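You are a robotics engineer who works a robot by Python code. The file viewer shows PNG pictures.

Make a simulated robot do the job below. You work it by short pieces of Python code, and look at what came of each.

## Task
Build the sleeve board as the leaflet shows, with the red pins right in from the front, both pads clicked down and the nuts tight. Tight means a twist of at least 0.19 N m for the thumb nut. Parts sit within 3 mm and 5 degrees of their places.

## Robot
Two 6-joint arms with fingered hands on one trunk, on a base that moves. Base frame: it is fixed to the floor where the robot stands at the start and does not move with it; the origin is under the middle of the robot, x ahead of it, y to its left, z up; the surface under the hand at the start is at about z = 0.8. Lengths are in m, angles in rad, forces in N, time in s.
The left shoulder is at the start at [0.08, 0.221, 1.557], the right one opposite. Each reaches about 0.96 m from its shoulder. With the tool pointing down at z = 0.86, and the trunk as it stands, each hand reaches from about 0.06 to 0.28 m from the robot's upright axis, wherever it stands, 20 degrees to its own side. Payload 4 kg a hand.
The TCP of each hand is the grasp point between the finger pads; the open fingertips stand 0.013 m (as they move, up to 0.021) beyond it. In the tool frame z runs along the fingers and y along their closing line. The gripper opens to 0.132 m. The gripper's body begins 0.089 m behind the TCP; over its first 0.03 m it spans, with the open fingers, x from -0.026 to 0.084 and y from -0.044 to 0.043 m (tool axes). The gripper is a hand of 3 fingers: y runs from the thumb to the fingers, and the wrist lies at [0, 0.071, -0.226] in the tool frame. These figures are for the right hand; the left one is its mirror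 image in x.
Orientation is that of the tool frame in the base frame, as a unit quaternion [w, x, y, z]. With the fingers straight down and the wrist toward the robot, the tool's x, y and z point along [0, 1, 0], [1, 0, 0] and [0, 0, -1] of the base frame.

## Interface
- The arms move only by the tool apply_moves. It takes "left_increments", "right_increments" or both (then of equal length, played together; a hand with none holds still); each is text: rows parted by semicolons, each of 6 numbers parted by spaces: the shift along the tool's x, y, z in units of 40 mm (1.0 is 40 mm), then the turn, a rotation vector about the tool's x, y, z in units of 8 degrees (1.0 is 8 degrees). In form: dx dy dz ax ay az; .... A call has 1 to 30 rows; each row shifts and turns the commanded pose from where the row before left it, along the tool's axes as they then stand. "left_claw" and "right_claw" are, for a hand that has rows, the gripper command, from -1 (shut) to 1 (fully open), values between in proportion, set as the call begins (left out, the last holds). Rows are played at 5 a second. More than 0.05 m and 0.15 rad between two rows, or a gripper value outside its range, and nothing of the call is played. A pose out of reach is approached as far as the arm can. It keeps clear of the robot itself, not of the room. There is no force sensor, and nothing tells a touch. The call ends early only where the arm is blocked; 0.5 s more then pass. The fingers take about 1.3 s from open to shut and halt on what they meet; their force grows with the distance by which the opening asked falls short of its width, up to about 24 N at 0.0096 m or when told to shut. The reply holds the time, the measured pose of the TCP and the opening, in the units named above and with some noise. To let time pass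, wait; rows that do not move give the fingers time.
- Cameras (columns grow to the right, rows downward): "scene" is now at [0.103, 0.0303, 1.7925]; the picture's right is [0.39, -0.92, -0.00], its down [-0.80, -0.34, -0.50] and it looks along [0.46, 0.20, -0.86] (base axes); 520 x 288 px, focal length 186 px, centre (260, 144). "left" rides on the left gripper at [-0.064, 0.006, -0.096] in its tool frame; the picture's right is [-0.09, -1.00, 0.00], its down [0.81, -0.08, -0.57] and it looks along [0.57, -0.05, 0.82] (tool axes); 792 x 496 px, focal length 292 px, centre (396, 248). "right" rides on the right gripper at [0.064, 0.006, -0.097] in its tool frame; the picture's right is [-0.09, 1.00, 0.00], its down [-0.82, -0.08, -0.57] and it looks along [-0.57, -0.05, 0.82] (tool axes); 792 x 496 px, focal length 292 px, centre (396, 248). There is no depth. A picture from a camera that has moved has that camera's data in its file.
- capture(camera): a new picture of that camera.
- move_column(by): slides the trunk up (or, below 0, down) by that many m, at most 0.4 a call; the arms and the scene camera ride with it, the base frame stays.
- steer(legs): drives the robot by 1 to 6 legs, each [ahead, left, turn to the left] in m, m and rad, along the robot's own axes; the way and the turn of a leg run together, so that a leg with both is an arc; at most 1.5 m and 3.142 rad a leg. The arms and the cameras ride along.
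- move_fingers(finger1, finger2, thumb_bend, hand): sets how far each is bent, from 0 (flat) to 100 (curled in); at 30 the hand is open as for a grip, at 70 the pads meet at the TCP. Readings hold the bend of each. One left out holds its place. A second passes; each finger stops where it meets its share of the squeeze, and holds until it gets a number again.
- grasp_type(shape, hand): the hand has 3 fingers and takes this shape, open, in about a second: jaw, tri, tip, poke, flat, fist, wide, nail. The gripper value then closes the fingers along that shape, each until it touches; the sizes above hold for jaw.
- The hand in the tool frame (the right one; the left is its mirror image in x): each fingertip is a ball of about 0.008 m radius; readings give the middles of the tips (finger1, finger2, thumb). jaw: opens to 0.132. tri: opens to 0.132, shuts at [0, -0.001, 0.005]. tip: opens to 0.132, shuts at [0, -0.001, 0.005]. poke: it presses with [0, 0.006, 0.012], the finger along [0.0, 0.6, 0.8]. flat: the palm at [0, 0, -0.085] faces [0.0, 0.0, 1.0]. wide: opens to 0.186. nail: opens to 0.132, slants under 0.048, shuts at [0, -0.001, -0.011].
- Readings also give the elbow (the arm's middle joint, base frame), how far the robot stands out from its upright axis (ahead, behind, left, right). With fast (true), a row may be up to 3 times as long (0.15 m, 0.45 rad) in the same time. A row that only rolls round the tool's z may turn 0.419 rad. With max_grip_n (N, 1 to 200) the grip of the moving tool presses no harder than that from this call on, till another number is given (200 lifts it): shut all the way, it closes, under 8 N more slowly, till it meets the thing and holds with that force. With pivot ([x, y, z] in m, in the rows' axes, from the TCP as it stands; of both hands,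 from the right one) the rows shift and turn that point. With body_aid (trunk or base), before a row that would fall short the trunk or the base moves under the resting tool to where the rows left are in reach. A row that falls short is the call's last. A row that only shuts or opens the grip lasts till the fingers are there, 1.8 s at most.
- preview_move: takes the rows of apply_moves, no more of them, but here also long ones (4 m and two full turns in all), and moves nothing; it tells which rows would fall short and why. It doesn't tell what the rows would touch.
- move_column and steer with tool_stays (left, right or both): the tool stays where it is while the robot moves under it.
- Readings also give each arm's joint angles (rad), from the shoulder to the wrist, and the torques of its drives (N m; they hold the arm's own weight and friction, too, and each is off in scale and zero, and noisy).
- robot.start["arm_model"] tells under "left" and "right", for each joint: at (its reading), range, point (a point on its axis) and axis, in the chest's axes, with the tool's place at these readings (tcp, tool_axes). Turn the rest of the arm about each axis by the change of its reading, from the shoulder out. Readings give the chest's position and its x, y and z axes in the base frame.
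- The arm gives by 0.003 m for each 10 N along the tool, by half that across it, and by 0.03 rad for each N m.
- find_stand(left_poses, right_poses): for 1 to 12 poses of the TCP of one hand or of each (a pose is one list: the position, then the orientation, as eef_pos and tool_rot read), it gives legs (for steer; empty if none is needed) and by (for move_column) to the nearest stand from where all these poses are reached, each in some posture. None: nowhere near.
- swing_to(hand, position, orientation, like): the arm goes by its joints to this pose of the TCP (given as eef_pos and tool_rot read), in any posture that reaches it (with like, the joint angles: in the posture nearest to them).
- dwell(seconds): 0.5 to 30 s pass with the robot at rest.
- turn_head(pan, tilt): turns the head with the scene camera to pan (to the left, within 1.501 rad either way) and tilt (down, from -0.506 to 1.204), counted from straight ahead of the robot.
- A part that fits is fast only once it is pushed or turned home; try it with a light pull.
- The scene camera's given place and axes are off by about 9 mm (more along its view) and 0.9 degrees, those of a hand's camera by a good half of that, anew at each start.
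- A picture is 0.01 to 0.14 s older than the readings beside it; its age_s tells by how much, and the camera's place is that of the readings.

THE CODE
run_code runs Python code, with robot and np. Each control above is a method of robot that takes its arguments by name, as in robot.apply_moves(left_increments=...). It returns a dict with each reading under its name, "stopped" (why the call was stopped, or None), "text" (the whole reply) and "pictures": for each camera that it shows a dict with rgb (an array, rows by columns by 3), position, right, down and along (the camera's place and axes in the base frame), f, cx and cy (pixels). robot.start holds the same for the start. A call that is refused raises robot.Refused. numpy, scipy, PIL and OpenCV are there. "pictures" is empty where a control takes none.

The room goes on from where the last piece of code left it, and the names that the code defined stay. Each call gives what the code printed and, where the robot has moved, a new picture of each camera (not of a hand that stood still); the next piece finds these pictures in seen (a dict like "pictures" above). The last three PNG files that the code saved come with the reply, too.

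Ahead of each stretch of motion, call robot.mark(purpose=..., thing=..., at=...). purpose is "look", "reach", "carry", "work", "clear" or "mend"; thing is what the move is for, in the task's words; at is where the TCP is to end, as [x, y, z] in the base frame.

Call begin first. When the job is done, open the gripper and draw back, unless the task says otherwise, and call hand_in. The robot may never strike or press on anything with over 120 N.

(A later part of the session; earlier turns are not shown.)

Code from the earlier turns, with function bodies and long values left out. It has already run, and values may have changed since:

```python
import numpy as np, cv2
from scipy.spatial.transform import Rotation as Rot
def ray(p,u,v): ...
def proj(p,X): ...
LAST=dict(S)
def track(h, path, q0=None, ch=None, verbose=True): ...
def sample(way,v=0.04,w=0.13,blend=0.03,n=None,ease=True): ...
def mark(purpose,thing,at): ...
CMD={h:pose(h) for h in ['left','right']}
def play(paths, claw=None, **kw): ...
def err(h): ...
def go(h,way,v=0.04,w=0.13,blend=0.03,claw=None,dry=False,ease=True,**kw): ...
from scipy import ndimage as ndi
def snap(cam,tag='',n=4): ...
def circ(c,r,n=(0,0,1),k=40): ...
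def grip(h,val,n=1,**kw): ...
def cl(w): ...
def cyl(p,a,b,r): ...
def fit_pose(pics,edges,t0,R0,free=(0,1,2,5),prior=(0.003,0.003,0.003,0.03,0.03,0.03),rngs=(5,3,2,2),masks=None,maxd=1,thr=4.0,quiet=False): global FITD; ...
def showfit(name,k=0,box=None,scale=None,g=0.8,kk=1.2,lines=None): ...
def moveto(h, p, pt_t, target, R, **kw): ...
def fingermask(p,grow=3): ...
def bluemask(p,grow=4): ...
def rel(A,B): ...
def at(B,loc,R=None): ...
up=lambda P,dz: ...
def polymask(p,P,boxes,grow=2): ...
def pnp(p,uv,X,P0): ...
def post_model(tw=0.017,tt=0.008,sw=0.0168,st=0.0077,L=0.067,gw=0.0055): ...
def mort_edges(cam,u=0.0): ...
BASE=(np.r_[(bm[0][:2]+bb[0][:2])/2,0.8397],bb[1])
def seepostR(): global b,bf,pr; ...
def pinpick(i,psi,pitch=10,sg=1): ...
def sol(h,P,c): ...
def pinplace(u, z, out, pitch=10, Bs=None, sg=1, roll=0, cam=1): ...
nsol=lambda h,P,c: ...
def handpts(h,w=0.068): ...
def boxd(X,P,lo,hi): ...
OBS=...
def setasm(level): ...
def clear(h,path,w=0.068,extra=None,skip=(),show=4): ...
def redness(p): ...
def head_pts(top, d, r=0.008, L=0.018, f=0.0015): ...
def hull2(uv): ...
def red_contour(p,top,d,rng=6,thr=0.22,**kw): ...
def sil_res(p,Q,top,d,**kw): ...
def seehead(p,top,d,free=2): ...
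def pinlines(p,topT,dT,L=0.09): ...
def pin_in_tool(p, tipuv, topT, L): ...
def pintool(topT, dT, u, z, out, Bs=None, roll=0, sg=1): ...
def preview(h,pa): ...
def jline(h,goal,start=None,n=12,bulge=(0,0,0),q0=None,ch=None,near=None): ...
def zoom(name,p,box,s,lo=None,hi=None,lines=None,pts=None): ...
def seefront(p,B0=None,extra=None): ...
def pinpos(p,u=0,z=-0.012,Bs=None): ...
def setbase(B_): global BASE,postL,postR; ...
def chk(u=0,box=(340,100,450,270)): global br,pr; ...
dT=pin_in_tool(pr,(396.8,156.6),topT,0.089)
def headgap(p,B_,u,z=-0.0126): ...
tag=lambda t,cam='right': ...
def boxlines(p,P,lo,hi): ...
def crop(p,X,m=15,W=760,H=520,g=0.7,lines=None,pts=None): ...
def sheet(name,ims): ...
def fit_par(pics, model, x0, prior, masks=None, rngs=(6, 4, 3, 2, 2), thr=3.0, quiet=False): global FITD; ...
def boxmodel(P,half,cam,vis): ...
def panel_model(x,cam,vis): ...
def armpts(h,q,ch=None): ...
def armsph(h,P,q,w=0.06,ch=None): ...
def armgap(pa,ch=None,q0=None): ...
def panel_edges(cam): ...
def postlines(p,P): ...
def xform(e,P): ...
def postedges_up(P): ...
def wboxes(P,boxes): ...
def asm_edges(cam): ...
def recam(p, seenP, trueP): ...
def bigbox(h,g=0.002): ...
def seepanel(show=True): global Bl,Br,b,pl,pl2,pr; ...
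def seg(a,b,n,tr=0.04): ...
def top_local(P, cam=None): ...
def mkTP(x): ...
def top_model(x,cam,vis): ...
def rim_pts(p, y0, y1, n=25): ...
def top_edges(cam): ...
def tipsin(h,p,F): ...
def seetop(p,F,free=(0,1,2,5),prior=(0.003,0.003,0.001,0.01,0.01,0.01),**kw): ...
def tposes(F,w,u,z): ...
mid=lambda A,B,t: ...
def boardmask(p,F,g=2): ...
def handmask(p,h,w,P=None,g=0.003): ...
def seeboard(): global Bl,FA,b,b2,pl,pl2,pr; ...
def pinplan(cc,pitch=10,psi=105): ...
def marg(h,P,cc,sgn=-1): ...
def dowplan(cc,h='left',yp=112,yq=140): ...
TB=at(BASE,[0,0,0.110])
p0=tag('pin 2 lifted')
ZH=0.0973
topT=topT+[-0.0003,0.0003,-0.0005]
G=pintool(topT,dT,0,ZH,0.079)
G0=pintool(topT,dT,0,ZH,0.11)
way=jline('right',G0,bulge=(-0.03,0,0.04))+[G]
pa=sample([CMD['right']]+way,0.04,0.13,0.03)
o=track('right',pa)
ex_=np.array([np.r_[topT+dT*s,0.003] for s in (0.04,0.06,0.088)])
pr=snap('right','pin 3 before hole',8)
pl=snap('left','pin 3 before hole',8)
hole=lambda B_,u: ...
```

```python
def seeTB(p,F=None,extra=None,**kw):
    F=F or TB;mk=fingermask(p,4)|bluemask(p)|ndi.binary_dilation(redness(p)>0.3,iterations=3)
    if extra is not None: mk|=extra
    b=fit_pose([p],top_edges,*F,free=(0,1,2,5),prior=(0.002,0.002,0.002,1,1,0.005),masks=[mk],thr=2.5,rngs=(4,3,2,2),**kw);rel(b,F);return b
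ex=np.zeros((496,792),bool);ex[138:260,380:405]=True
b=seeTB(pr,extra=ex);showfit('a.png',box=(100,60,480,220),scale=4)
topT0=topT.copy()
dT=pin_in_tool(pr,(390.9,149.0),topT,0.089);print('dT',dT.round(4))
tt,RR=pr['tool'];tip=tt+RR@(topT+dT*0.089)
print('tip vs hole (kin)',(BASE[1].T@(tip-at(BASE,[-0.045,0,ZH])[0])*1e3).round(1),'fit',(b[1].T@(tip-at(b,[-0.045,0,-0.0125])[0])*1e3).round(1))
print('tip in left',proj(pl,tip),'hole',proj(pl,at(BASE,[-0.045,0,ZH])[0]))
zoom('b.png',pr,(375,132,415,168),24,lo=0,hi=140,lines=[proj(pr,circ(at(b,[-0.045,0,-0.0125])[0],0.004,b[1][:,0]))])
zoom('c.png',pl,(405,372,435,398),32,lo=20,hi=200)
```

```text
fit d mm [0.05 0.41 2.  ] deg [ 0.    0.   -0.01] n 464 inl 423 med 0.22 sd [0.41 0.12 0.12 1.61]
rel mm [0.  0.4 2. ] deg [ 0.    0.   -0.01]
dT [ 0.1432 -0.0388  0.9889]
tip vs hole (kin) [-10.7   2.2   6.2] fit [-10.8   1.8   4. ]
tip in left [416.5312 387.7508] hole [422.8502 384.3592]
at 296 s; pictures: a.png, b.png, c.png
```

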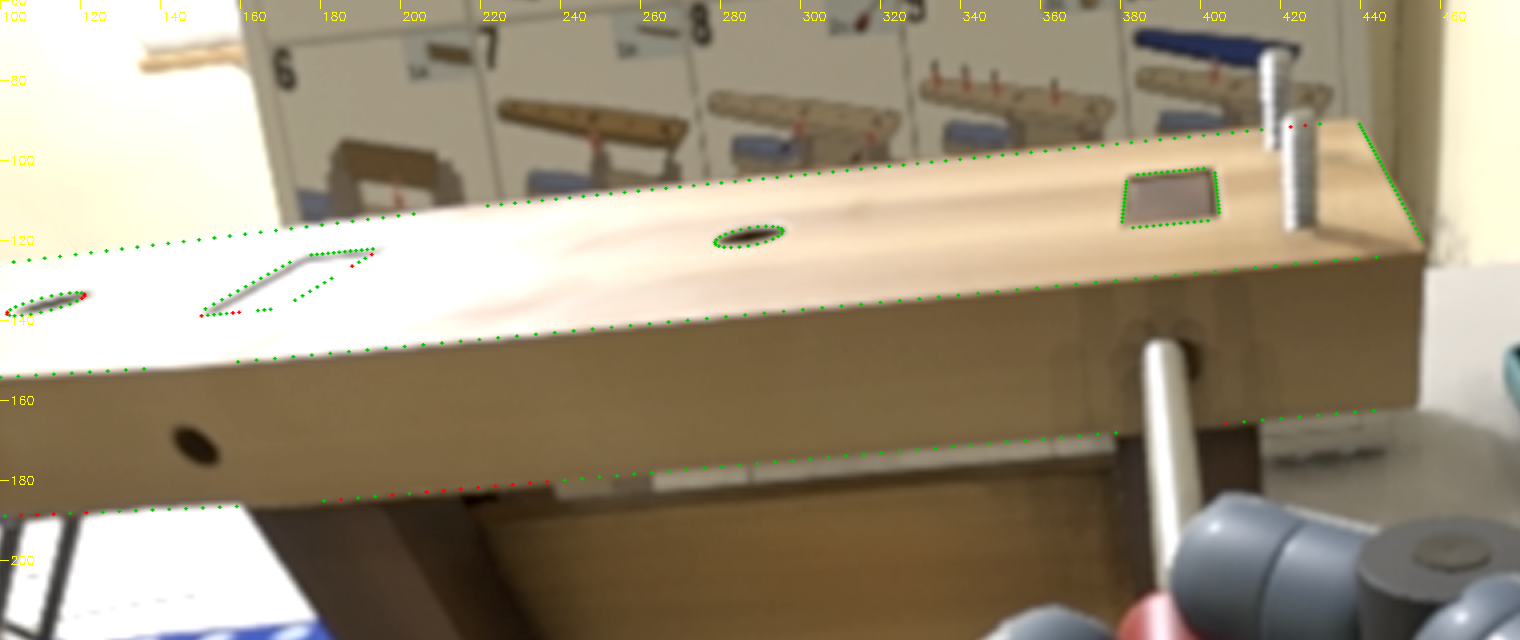

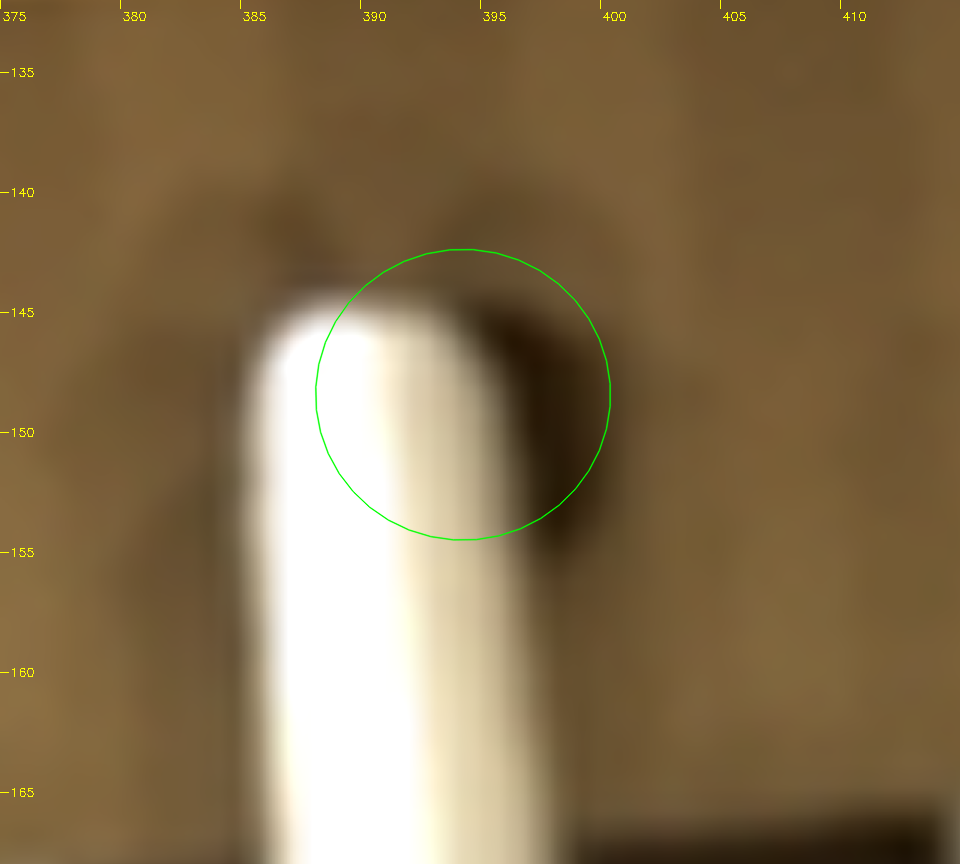

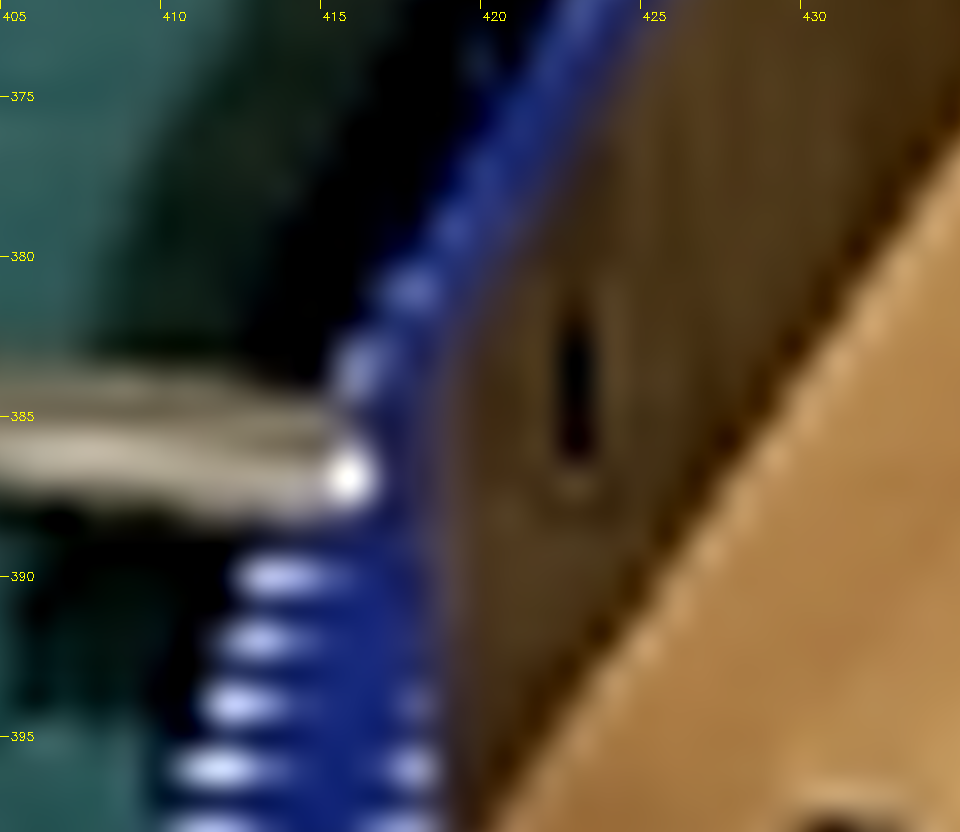

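```python
def onface(p,b,uv,w=-0.045):
    o,d=ray(p,*uv);o=b[1].T@(o-b[0]);d=b[1].T@d;return o+d*(w-o[0])/d[0]
print(onface(pr,b,(394.2,150.2))*1e3,onface(pr,b,(148.9,171.2),-0.0441)*1e3)
HZ=-0.0135
def aim(p,b,u,out,dz=0.0,du=0.0):
    Pg=pintool(topT,dT,u+du,HZ+dz,out,Bs=b);return moveto('right',p,[0,0,0],Pg[0],Pg[1])
Pn=aim(pr,b,0,0.0725)
print((Pn[0]-CMD['right'][0])*1e3,np.degrees(Rot.from_matrix(Pn[1]@CMD['right'][1].T).as_rotvec()))
go('right',[Pn],v=0.006,w=0.03)
def look(u,box=(375,132,415,168),lbox=(405,372,435,398)):
    global pr,pl,b
    pr=snap('right','pin at hole',8);pl=snap('left','pin at hole',8)
    b=seeTB(pr,b,extra=ex,quiet=True);tt,RR=pr['tool'];tip=tt+RR@(topT+dT*0.089)
    print('tip vs hole',(b[1].T@(tip-at(b,[-0.045,u,HZ])[0])*1e3).round(1),'dir',np.degrees(b[1].T@RR@dT)[1:].round(1))
    zoom('a.png',pr,box,24,lo=0,hi=200,lines=[proj(pr,circ(at(b,[-0.045,u,HZ])[0],0.004,b[1][:,0])),proj(pr,circ(tip,0.003,RR@dT))])
    zoom('b.png',pl,lbox,int(900/(lbox[2]-lbox[0])),lo=20,hi=200)
look(0)
```

```text
[-45.       0.1508 -13.6122] [-44.1    168.592  -13.4278]
[7.2429 1.8483 0.4704] [-0.0772  3.751  -2.4186]
right n 4 unreach 0 min margin 0.08 max jump 0.06 end [-1.28 -0.08  0.    1.49 -1.61 -0.59 -2.92]
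right at [0.5254 0.4275 0.938 ] meas-cmd mm [ 0.2 -1.  -1. ] deg [-0.09  0.13 -0.05] w 0.0067 q [-1.288, -0.086, 0.0, 1.501, -1.597, -0.604, -2.937]
rel mm [ 0.8  0.2 -1.1] deg [0.   0.   0.01]
tip vs hole [-3.7 -0.  -0.4] dir [-0.1 -0.3]
at 297 s; pictures: scene, right, a.png, b.png
```

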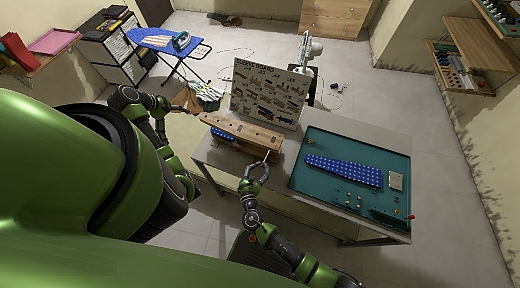

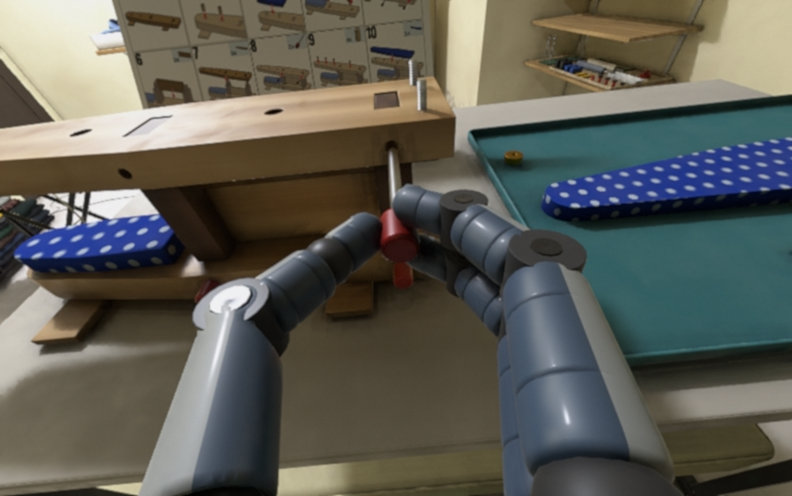

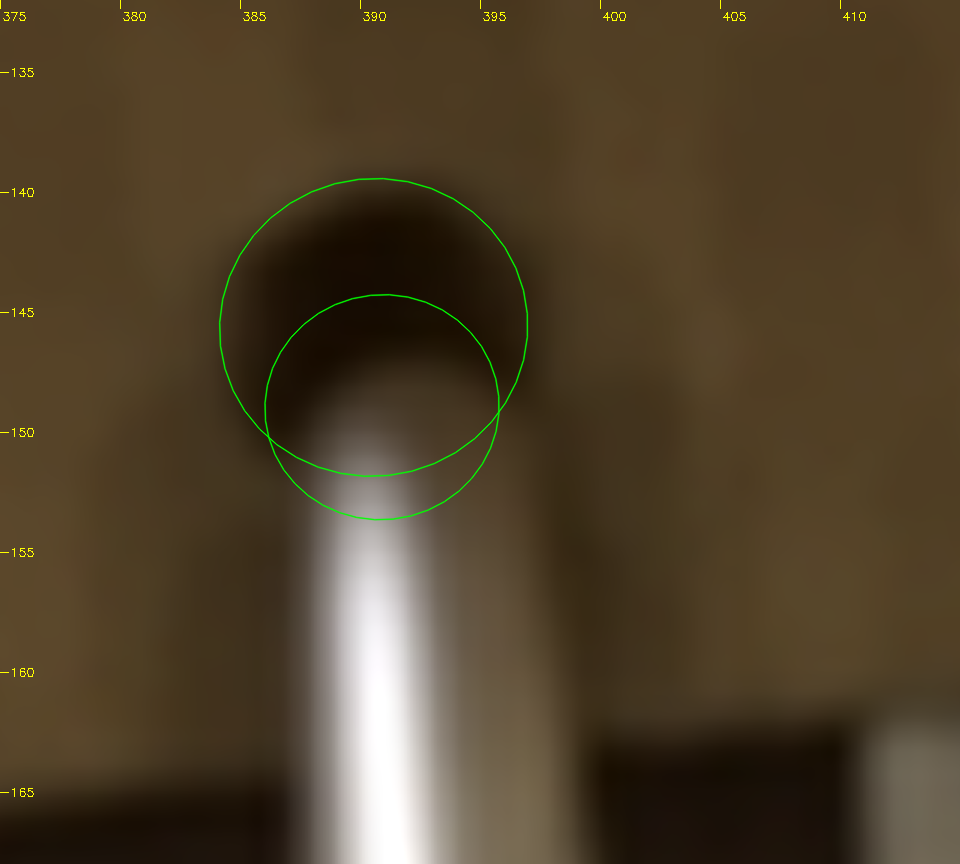

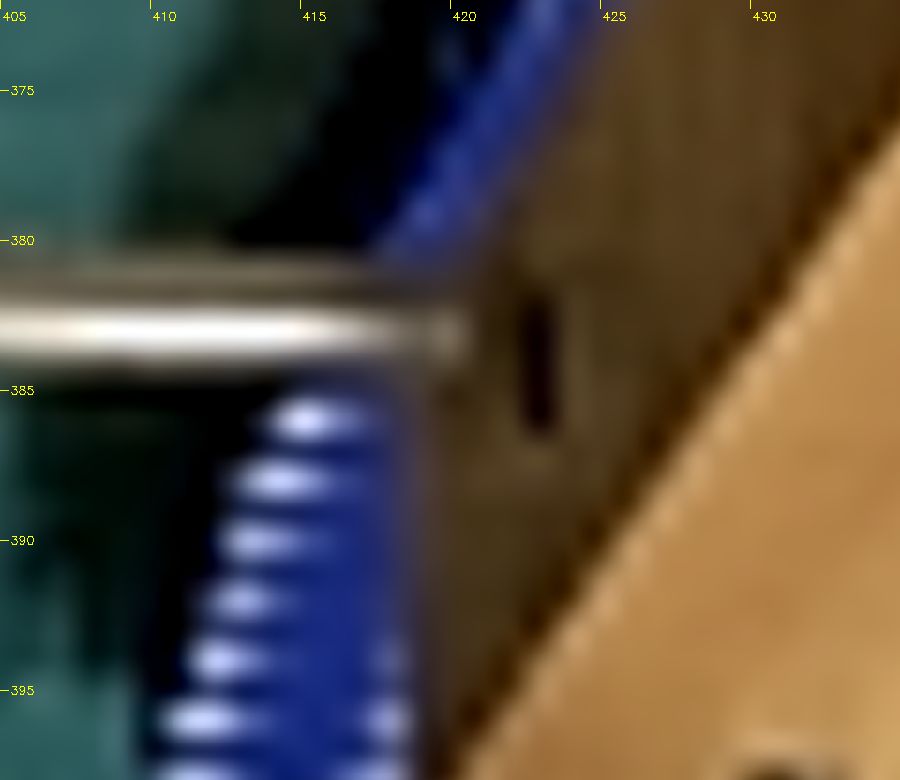

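```python
dT=pin_in_tool(pr,(392.1,151.8),topT,0.089);print(dT.round(4))
Pn=aim(pr,b,0,0.0705,dz=0.0002)
print((Pn[0]-CMD['right'][0])*1e3,np.degrees(Rot.from_matrix(Pn[1]@CMD['right'][1].T).as_rotvec()))
go('right',[Pn],v=0.004,w=0.02)
look(0)
```

```text
[ 0.1225 -0.0324  0.9919]
[ 2.1622 -0.1182  0.2886] [ 0.0571 -1.496   0.4889]
right n 2 unreach 0 min margin 0.10 max jump 0.05 end [-1.27 -0.08  0.    1.47 -1.68 -0.58 -2.87]
right at [0.526  0.4284 0.9398] meas-cmd mm [-1.3  0.   0.5] deg [-0.19 -0.01  0.1 ] w 0.0071 q [-1.281, -0.084, 0.0, 1.48, -1.669, -0.593, -2.889]
rel mm [-0.8  0.3  0.7] deg [ 0.    0.   -0.01]
tip vs hole [-1.5  0.7  0.9] dir [0.1 0.2]
at 298 s; pictures: scene, a.png, b.png
```

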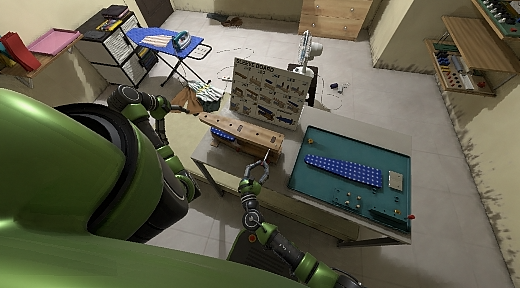

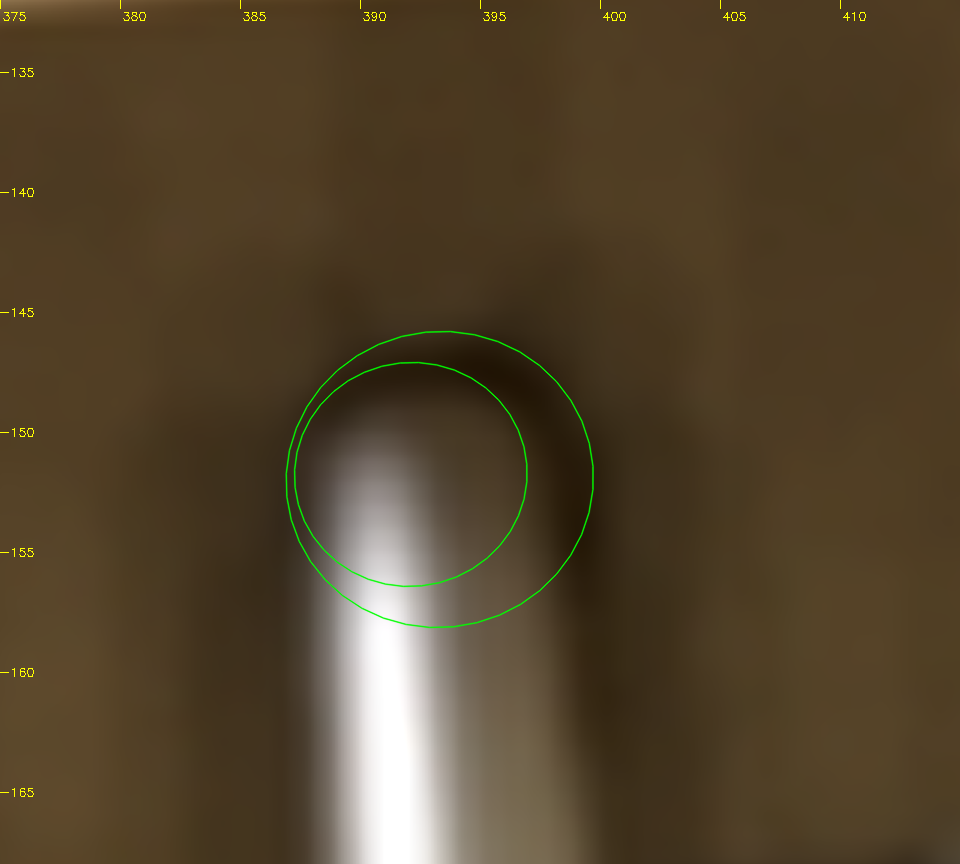

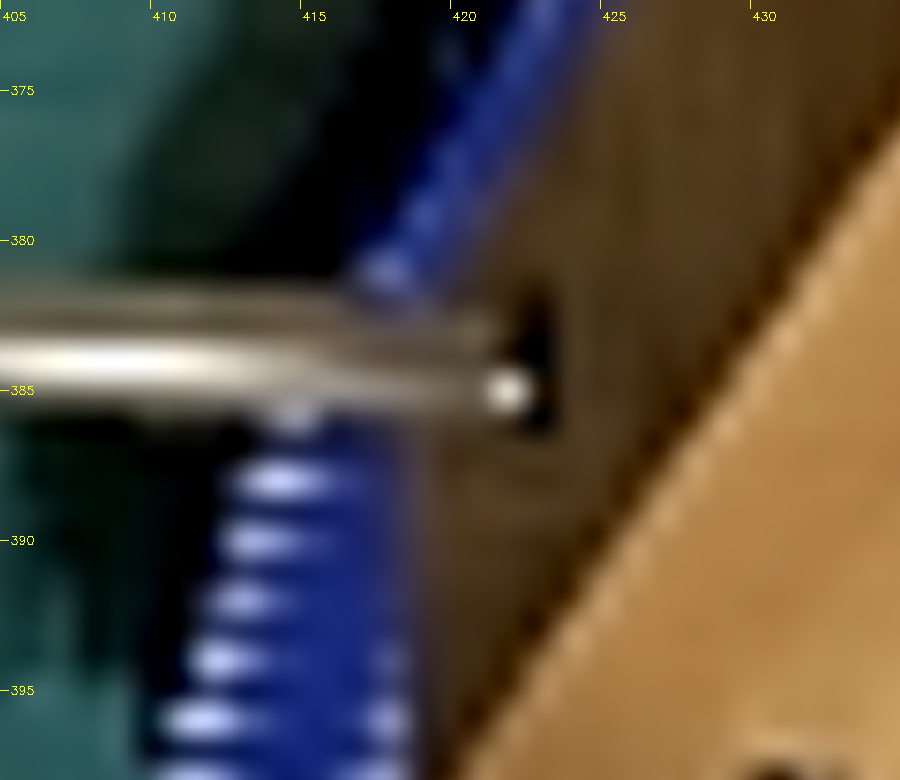

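```python
mark('work','red pin',at(BASE,[-0.06,0,0.097])[0])
P=CMD['right'];ew=BASE[1][:,0];eu=BASE[1][:,1]
go('right',[(P[0]+ew*0.009-eu*0.0004+[0,0,0.0004],P[1])],v=0.004)
b0=b;look(0)
```

```text
right n 4 unreach 0 min margin 0.13 max jump 0.02 end [-1.24 -0.07  0.    1.46 -1.69 -0.56 -2.87]
right at [0.5357 0.4296 0.9385] meas-cmd mm [-0.6  1.5 -1.2] deg [ 0.05 -0.04  0.01] w 0.0071 q [-1.258, -0.073, 0.0, 1.47, -1.681, -0.574, -2.88]
rel mm [ 0.4  0.7 -0.4] deg [0.   0.   0.08]
tip vs hole [7.1 1.3 0.7] dir [-0.   0.3]
at 299 s; pictures: scene, right, a.png, b.png
```

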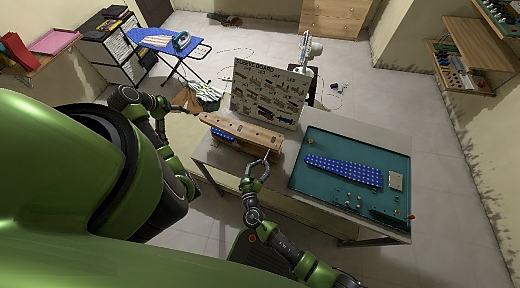

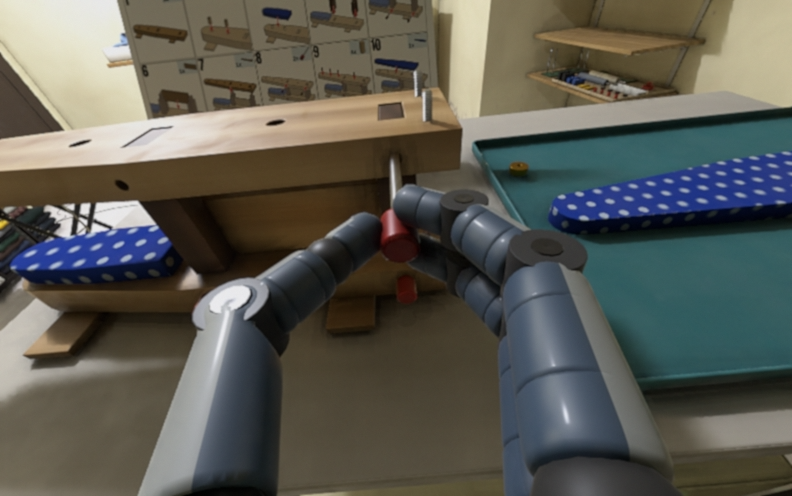

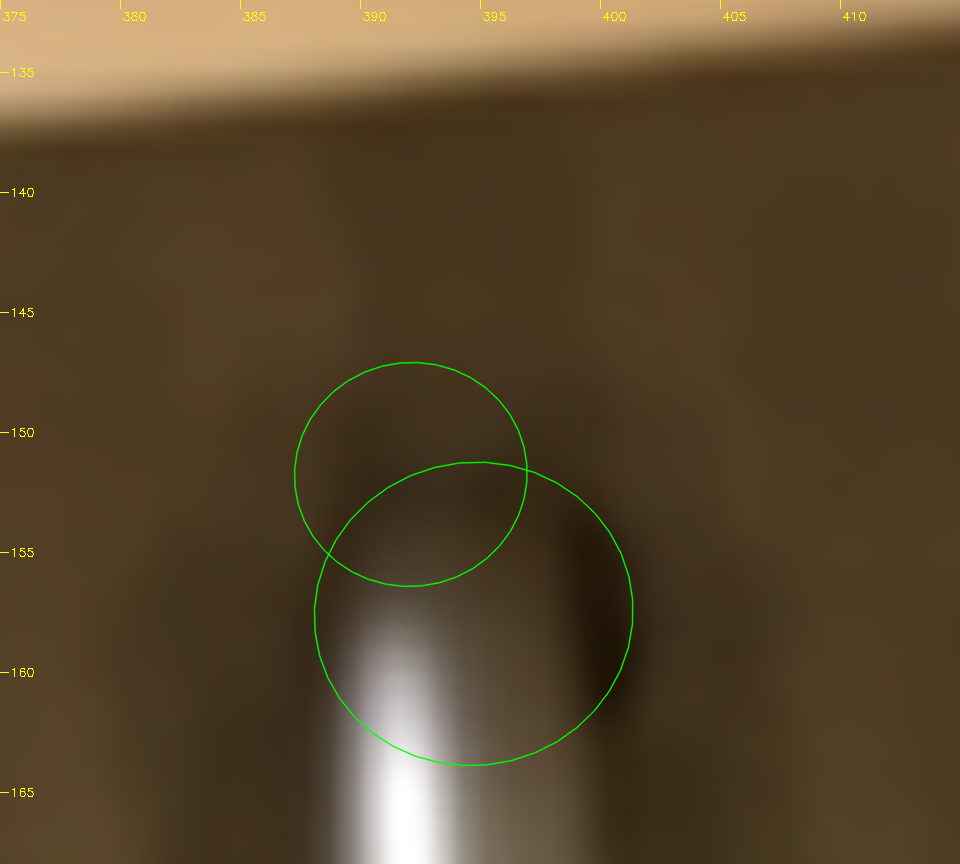

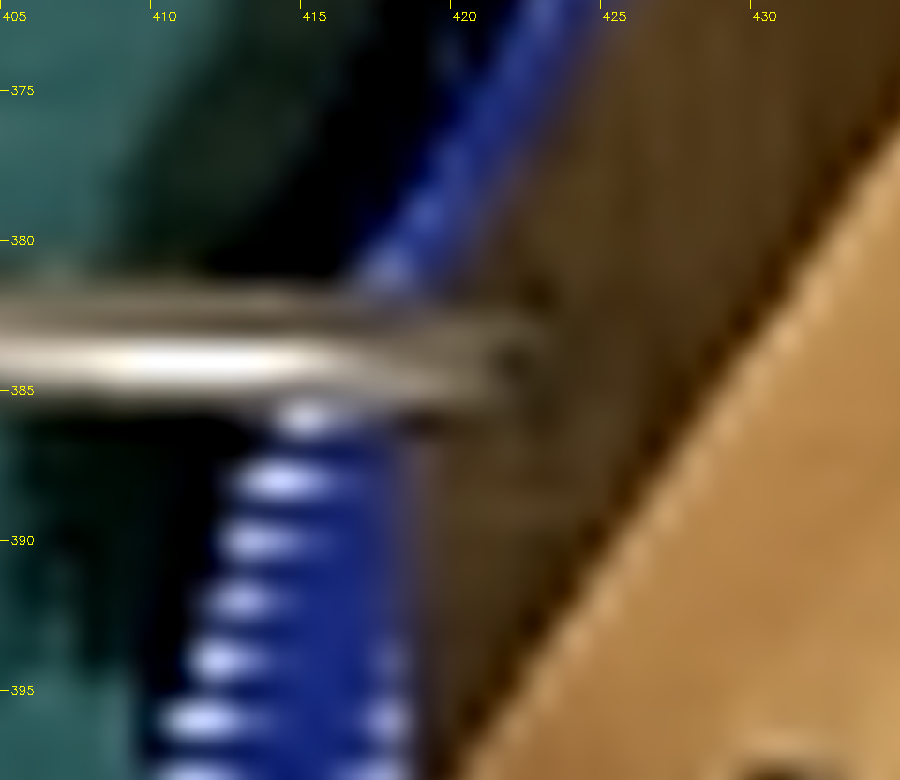

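```python
P=CMD['right']
go('right',[(P[0]+ew*0.006-eu*0.001,P[1]),(P[0]+ew*0.027-eu*0.001,P[1])],v=0.006,blend=0.002)
ex[138:260,375:410]=True
look(0,box=(370,150,420,200))
```

```text
right n 7 unreach 0 min margin 0.13 max jump 0.02 end [-1.17 -0.04  0.    1.44 -1.72 -0.48 -2.85]
right at [0.564  0.4261 0.9379] meas-cmd mm [ 0.7 -1.3 -1.8] deg [-0.12 -0.09  0.03] w 0.0071 q [-1.182, -0.051, 0.0, 1.445, -1.712, -0.497, -2.859]
rel mm [ 0.5 -2.2 -0.7] deg [0.   0.   0.14]
tip vs hole [34.9 -0.1  0.7] dir [-0.1  0.4]
at 302 s; pictures: scene, right, a.png, b.png
```

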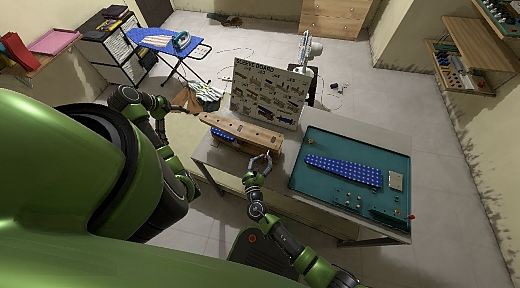

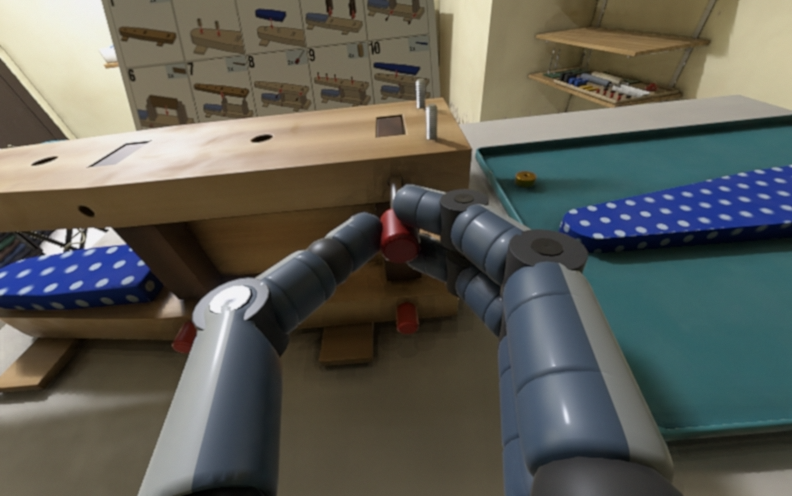

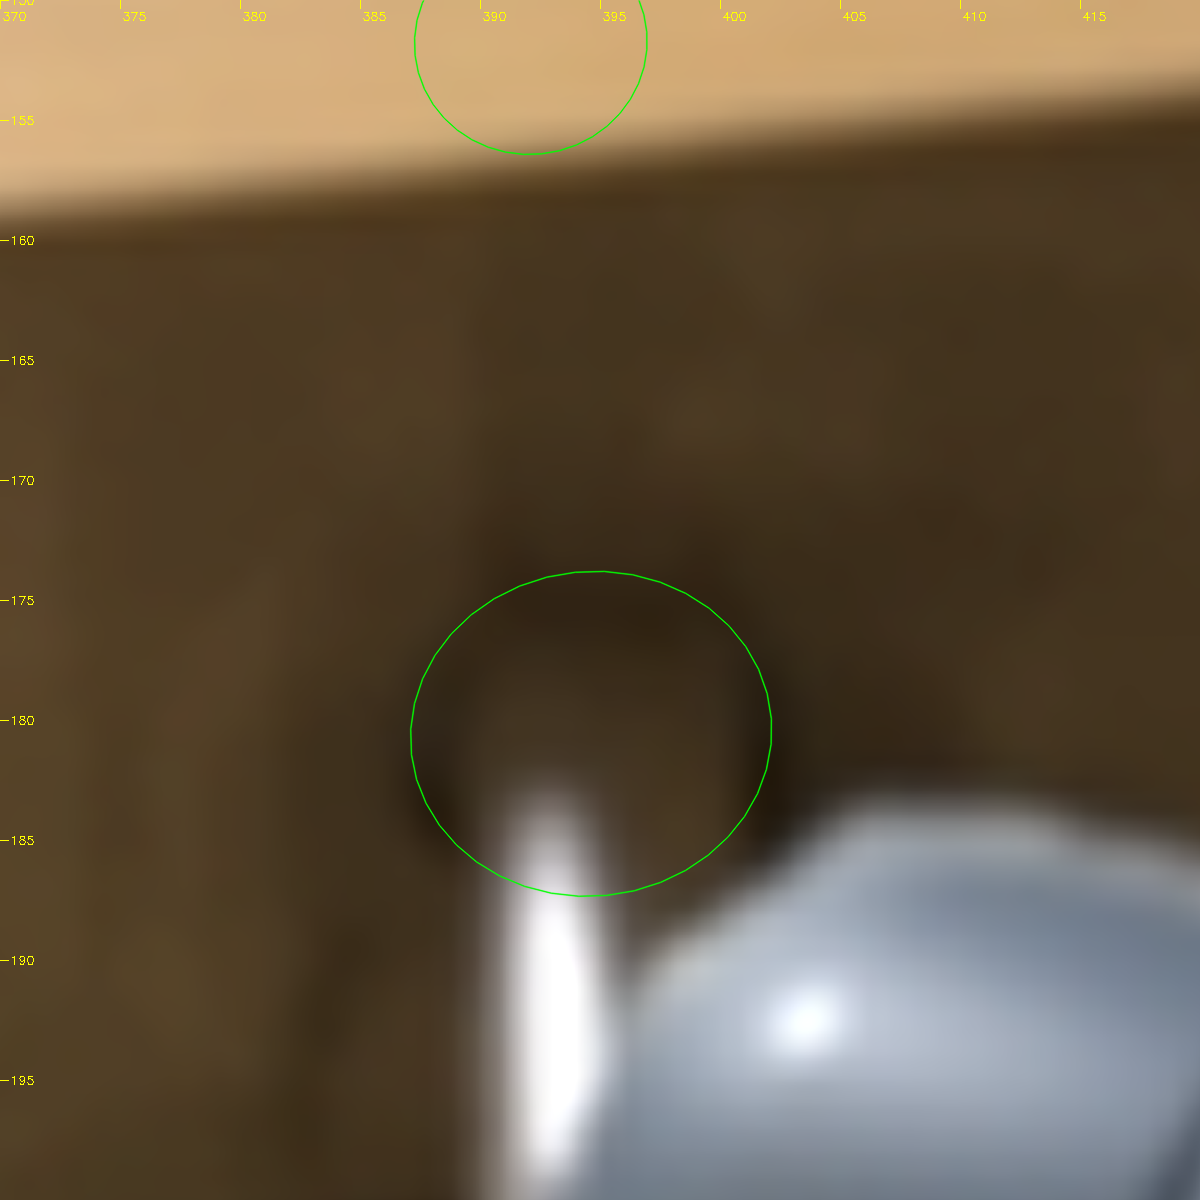

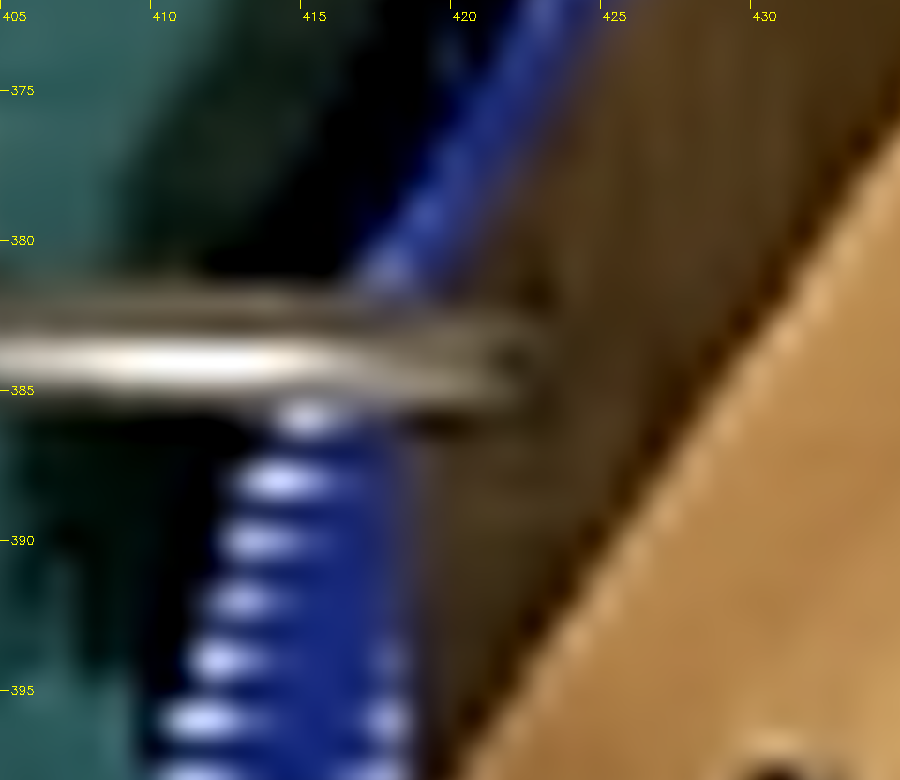

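```python
P=CMD['right']
go('right',[(P[0]+ew*0.0365,P[1])],v=0.008)
look(0,box=(360,180,440,270),lbox=(390,365,450,405))
print('board vs TB');rel(b,TB)
```

```text
right n 7 unreach 0 min margin 0.15 max jump 0.02 end [-1.08 -0.    0.    1.39 -1.78 -0.4  -2.8 ]
right at [0.5992 0.4273 0.9396] meas-cmd mm [-0.6 -0.5 -0.1] deg [ 0.04 -0.2   0.17] w 0.0063 q [-1.091, -0.009, 0.0, 1.401, -1.765, -0.41, -2.819]
rel mm [4.8 0.6 1. ] deg [0.   0.   1.38]
tip vs hole [65.6 -0.7  1.2] dir [-1.5  0.4]
board vs TB
rel mm [5.9 0.  1.4] deg [0.   0.   1.58]
at 304 s; pictures: scene, right, b.png
```

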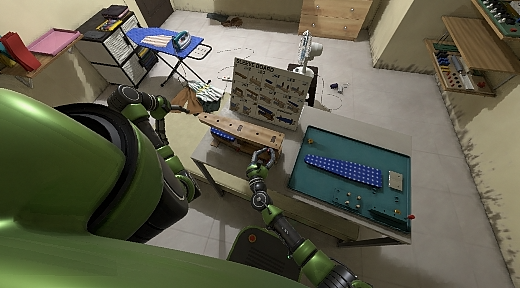

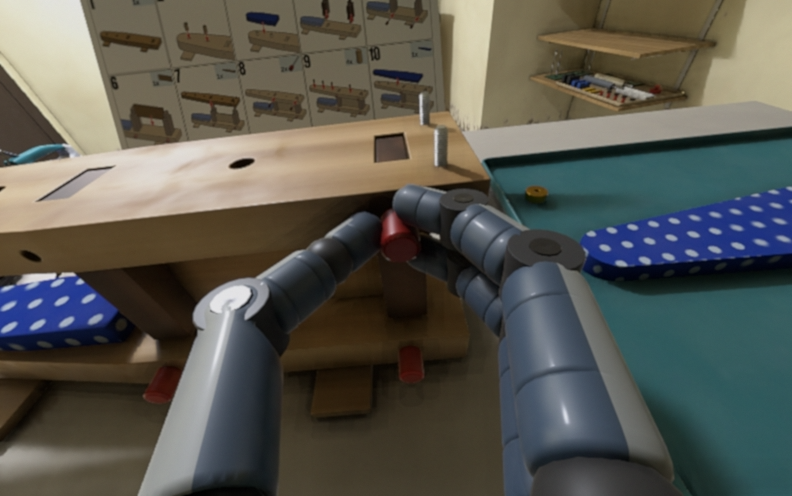

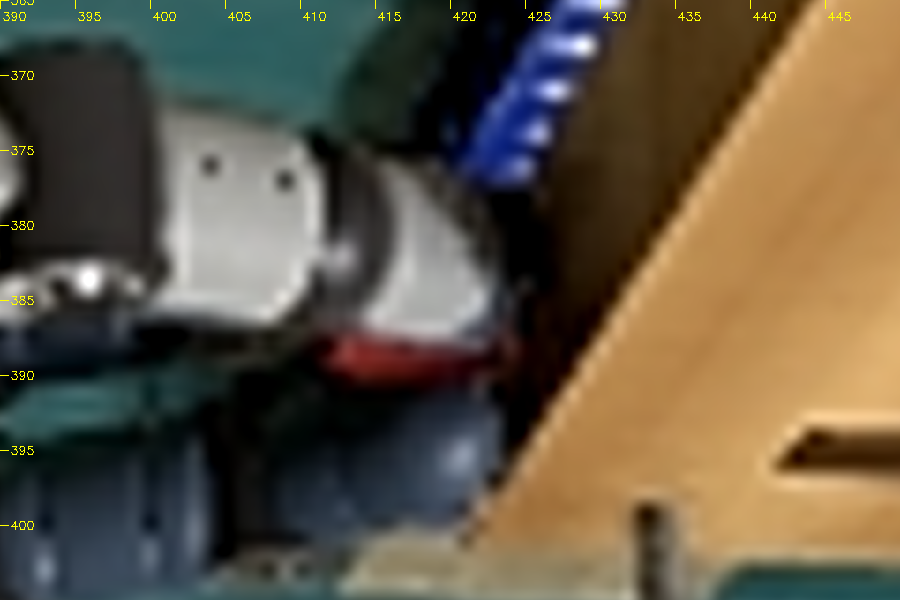

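```python
def seeL(pl,F,tool=None,w=0.012,quiet=True):
    hm=fingermask(pl,5)|bluemask(pl)|ndi.binary_dilation(redness(pl)>0.3,iterations=3)
    if tool is not None: hm|=handmask(pl,'right',w,tool)
    return fit_pose([pl],top_edges,*F,free=(0,1,2,5),prior=(0.004,0.002,0.002,1,1,0.02),masks=[hm],thr=2.5,rngs=(5,3,2,2),quiet=quiet)
pl0=tag('pin 3 before hole','left');bl0=seeL(pl0,TB);rel(bl0,TB)
bl=seeL(pl,bl0,pr['tool'],quiet=False);rel(bl,bl0)
hd=lambda F,u,g=0:cyl(pl,at(F,[-0.065-g,u,HZ])[0],at(F,[-0.045-g,u,HZ])[0],0.008)
L=[proj(pl,circ(at(bl,[w_,0,HZ])[0],0.008,bl[1][:,0])) for w_ in (-0.065,-0.045)]
zoom('a.png',pl,(400,370,440,405),28,lo=0,hi=160,lines=L)
```

```text
rel mm [ 0.4 -0.   0.3] deg [ 0.    0.   -0.27]
fit d mm [2.9  1.89 0.93] deg [0.   0.   1.11] n 413 inl 302 med 0.39 sd [0.41 0.4  0.36 1.26]
rel mm [2.9 1.9 0.9] deg [0.   0.   1.11]
at 304 s; pictures: a.png
```

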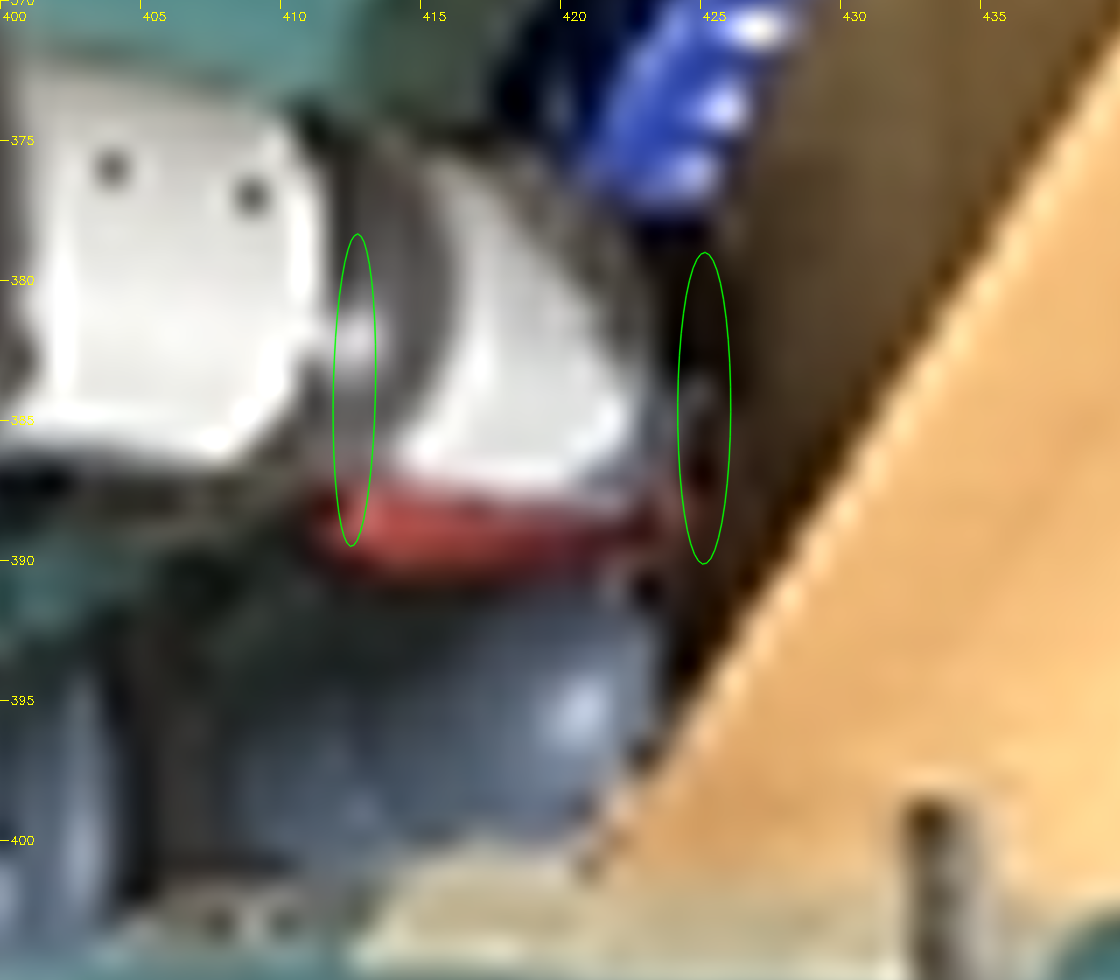

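```python
P=CMD['right'];mark('clear','red pin',P[0]-ew*0.022)
play({'right':[P,P,(P[0]-ew*0.003,P[1]),(P[0]-ew*0.010,P[1]),(P[0]-ew*0.018,P[1]),(P[0]-ew*0.022,P[1])]},{'right':cl(0.028)});err('right')
pr=snap('right','pin 3 released',8);pl=snap('left','pin 3 released',8)
b=seeTB(pr,b,extra=ex);bl=seeL(pl,bl,pr['tool'],0.028,quiet=False);rel(bl,bl0)
headgap(pr,b,0,HZ)
L=[proj(pl,circ(at(bl,[w_,0,HZ])[0],0.008,bl[1][:,0])) for w_ in (-0.065,-0.045)]
zoom('a.png',pl,(400,370,440,405),28,lo=0,hi=160,lines=L)
zoom('b.png',pr,(360,170,440,250),12,lo=0,hi=160,lines=[proj(pr,circ(at(b,[w_,0,HZ])[0],0.008,b[1][:,0])) for w_ in (-0.065,-0.045)])
```

```text
right at [0.5764 0.4271 0.9388] meas-cmd mm [-1.4 -0.4 -0.9] deg [-0.05 -0.19  0.1 ] w 0.0297 q [-1.145, -0.035, 0.0, 1.429, -1.73, -0.461, -2.847]
fit d mm [-5.22 -0.7  -0.66] deg [ 0.    0.   -1.33] n 358 inl 298 med 0.27 sd [0.28 0.11 0.1  1.54]
rel mm [-5.2 -0.5 -0.7] deg [ 0.    0.   -1.33]
fit d mm [-2.11 -1.97 -1.01] deg [ 0.   0.  -0.9] n 442 inl 394 med 0.23 sd [0.31 0.28 0.23 1.05]
rel mm [ 0.8 -0.1 -0.1] deg [0.   0.   0.21]
head offset w,u mm [-2.4  1.6] 28 0.28
at 306 s; pictures: scene, right, a.png, b.png
```

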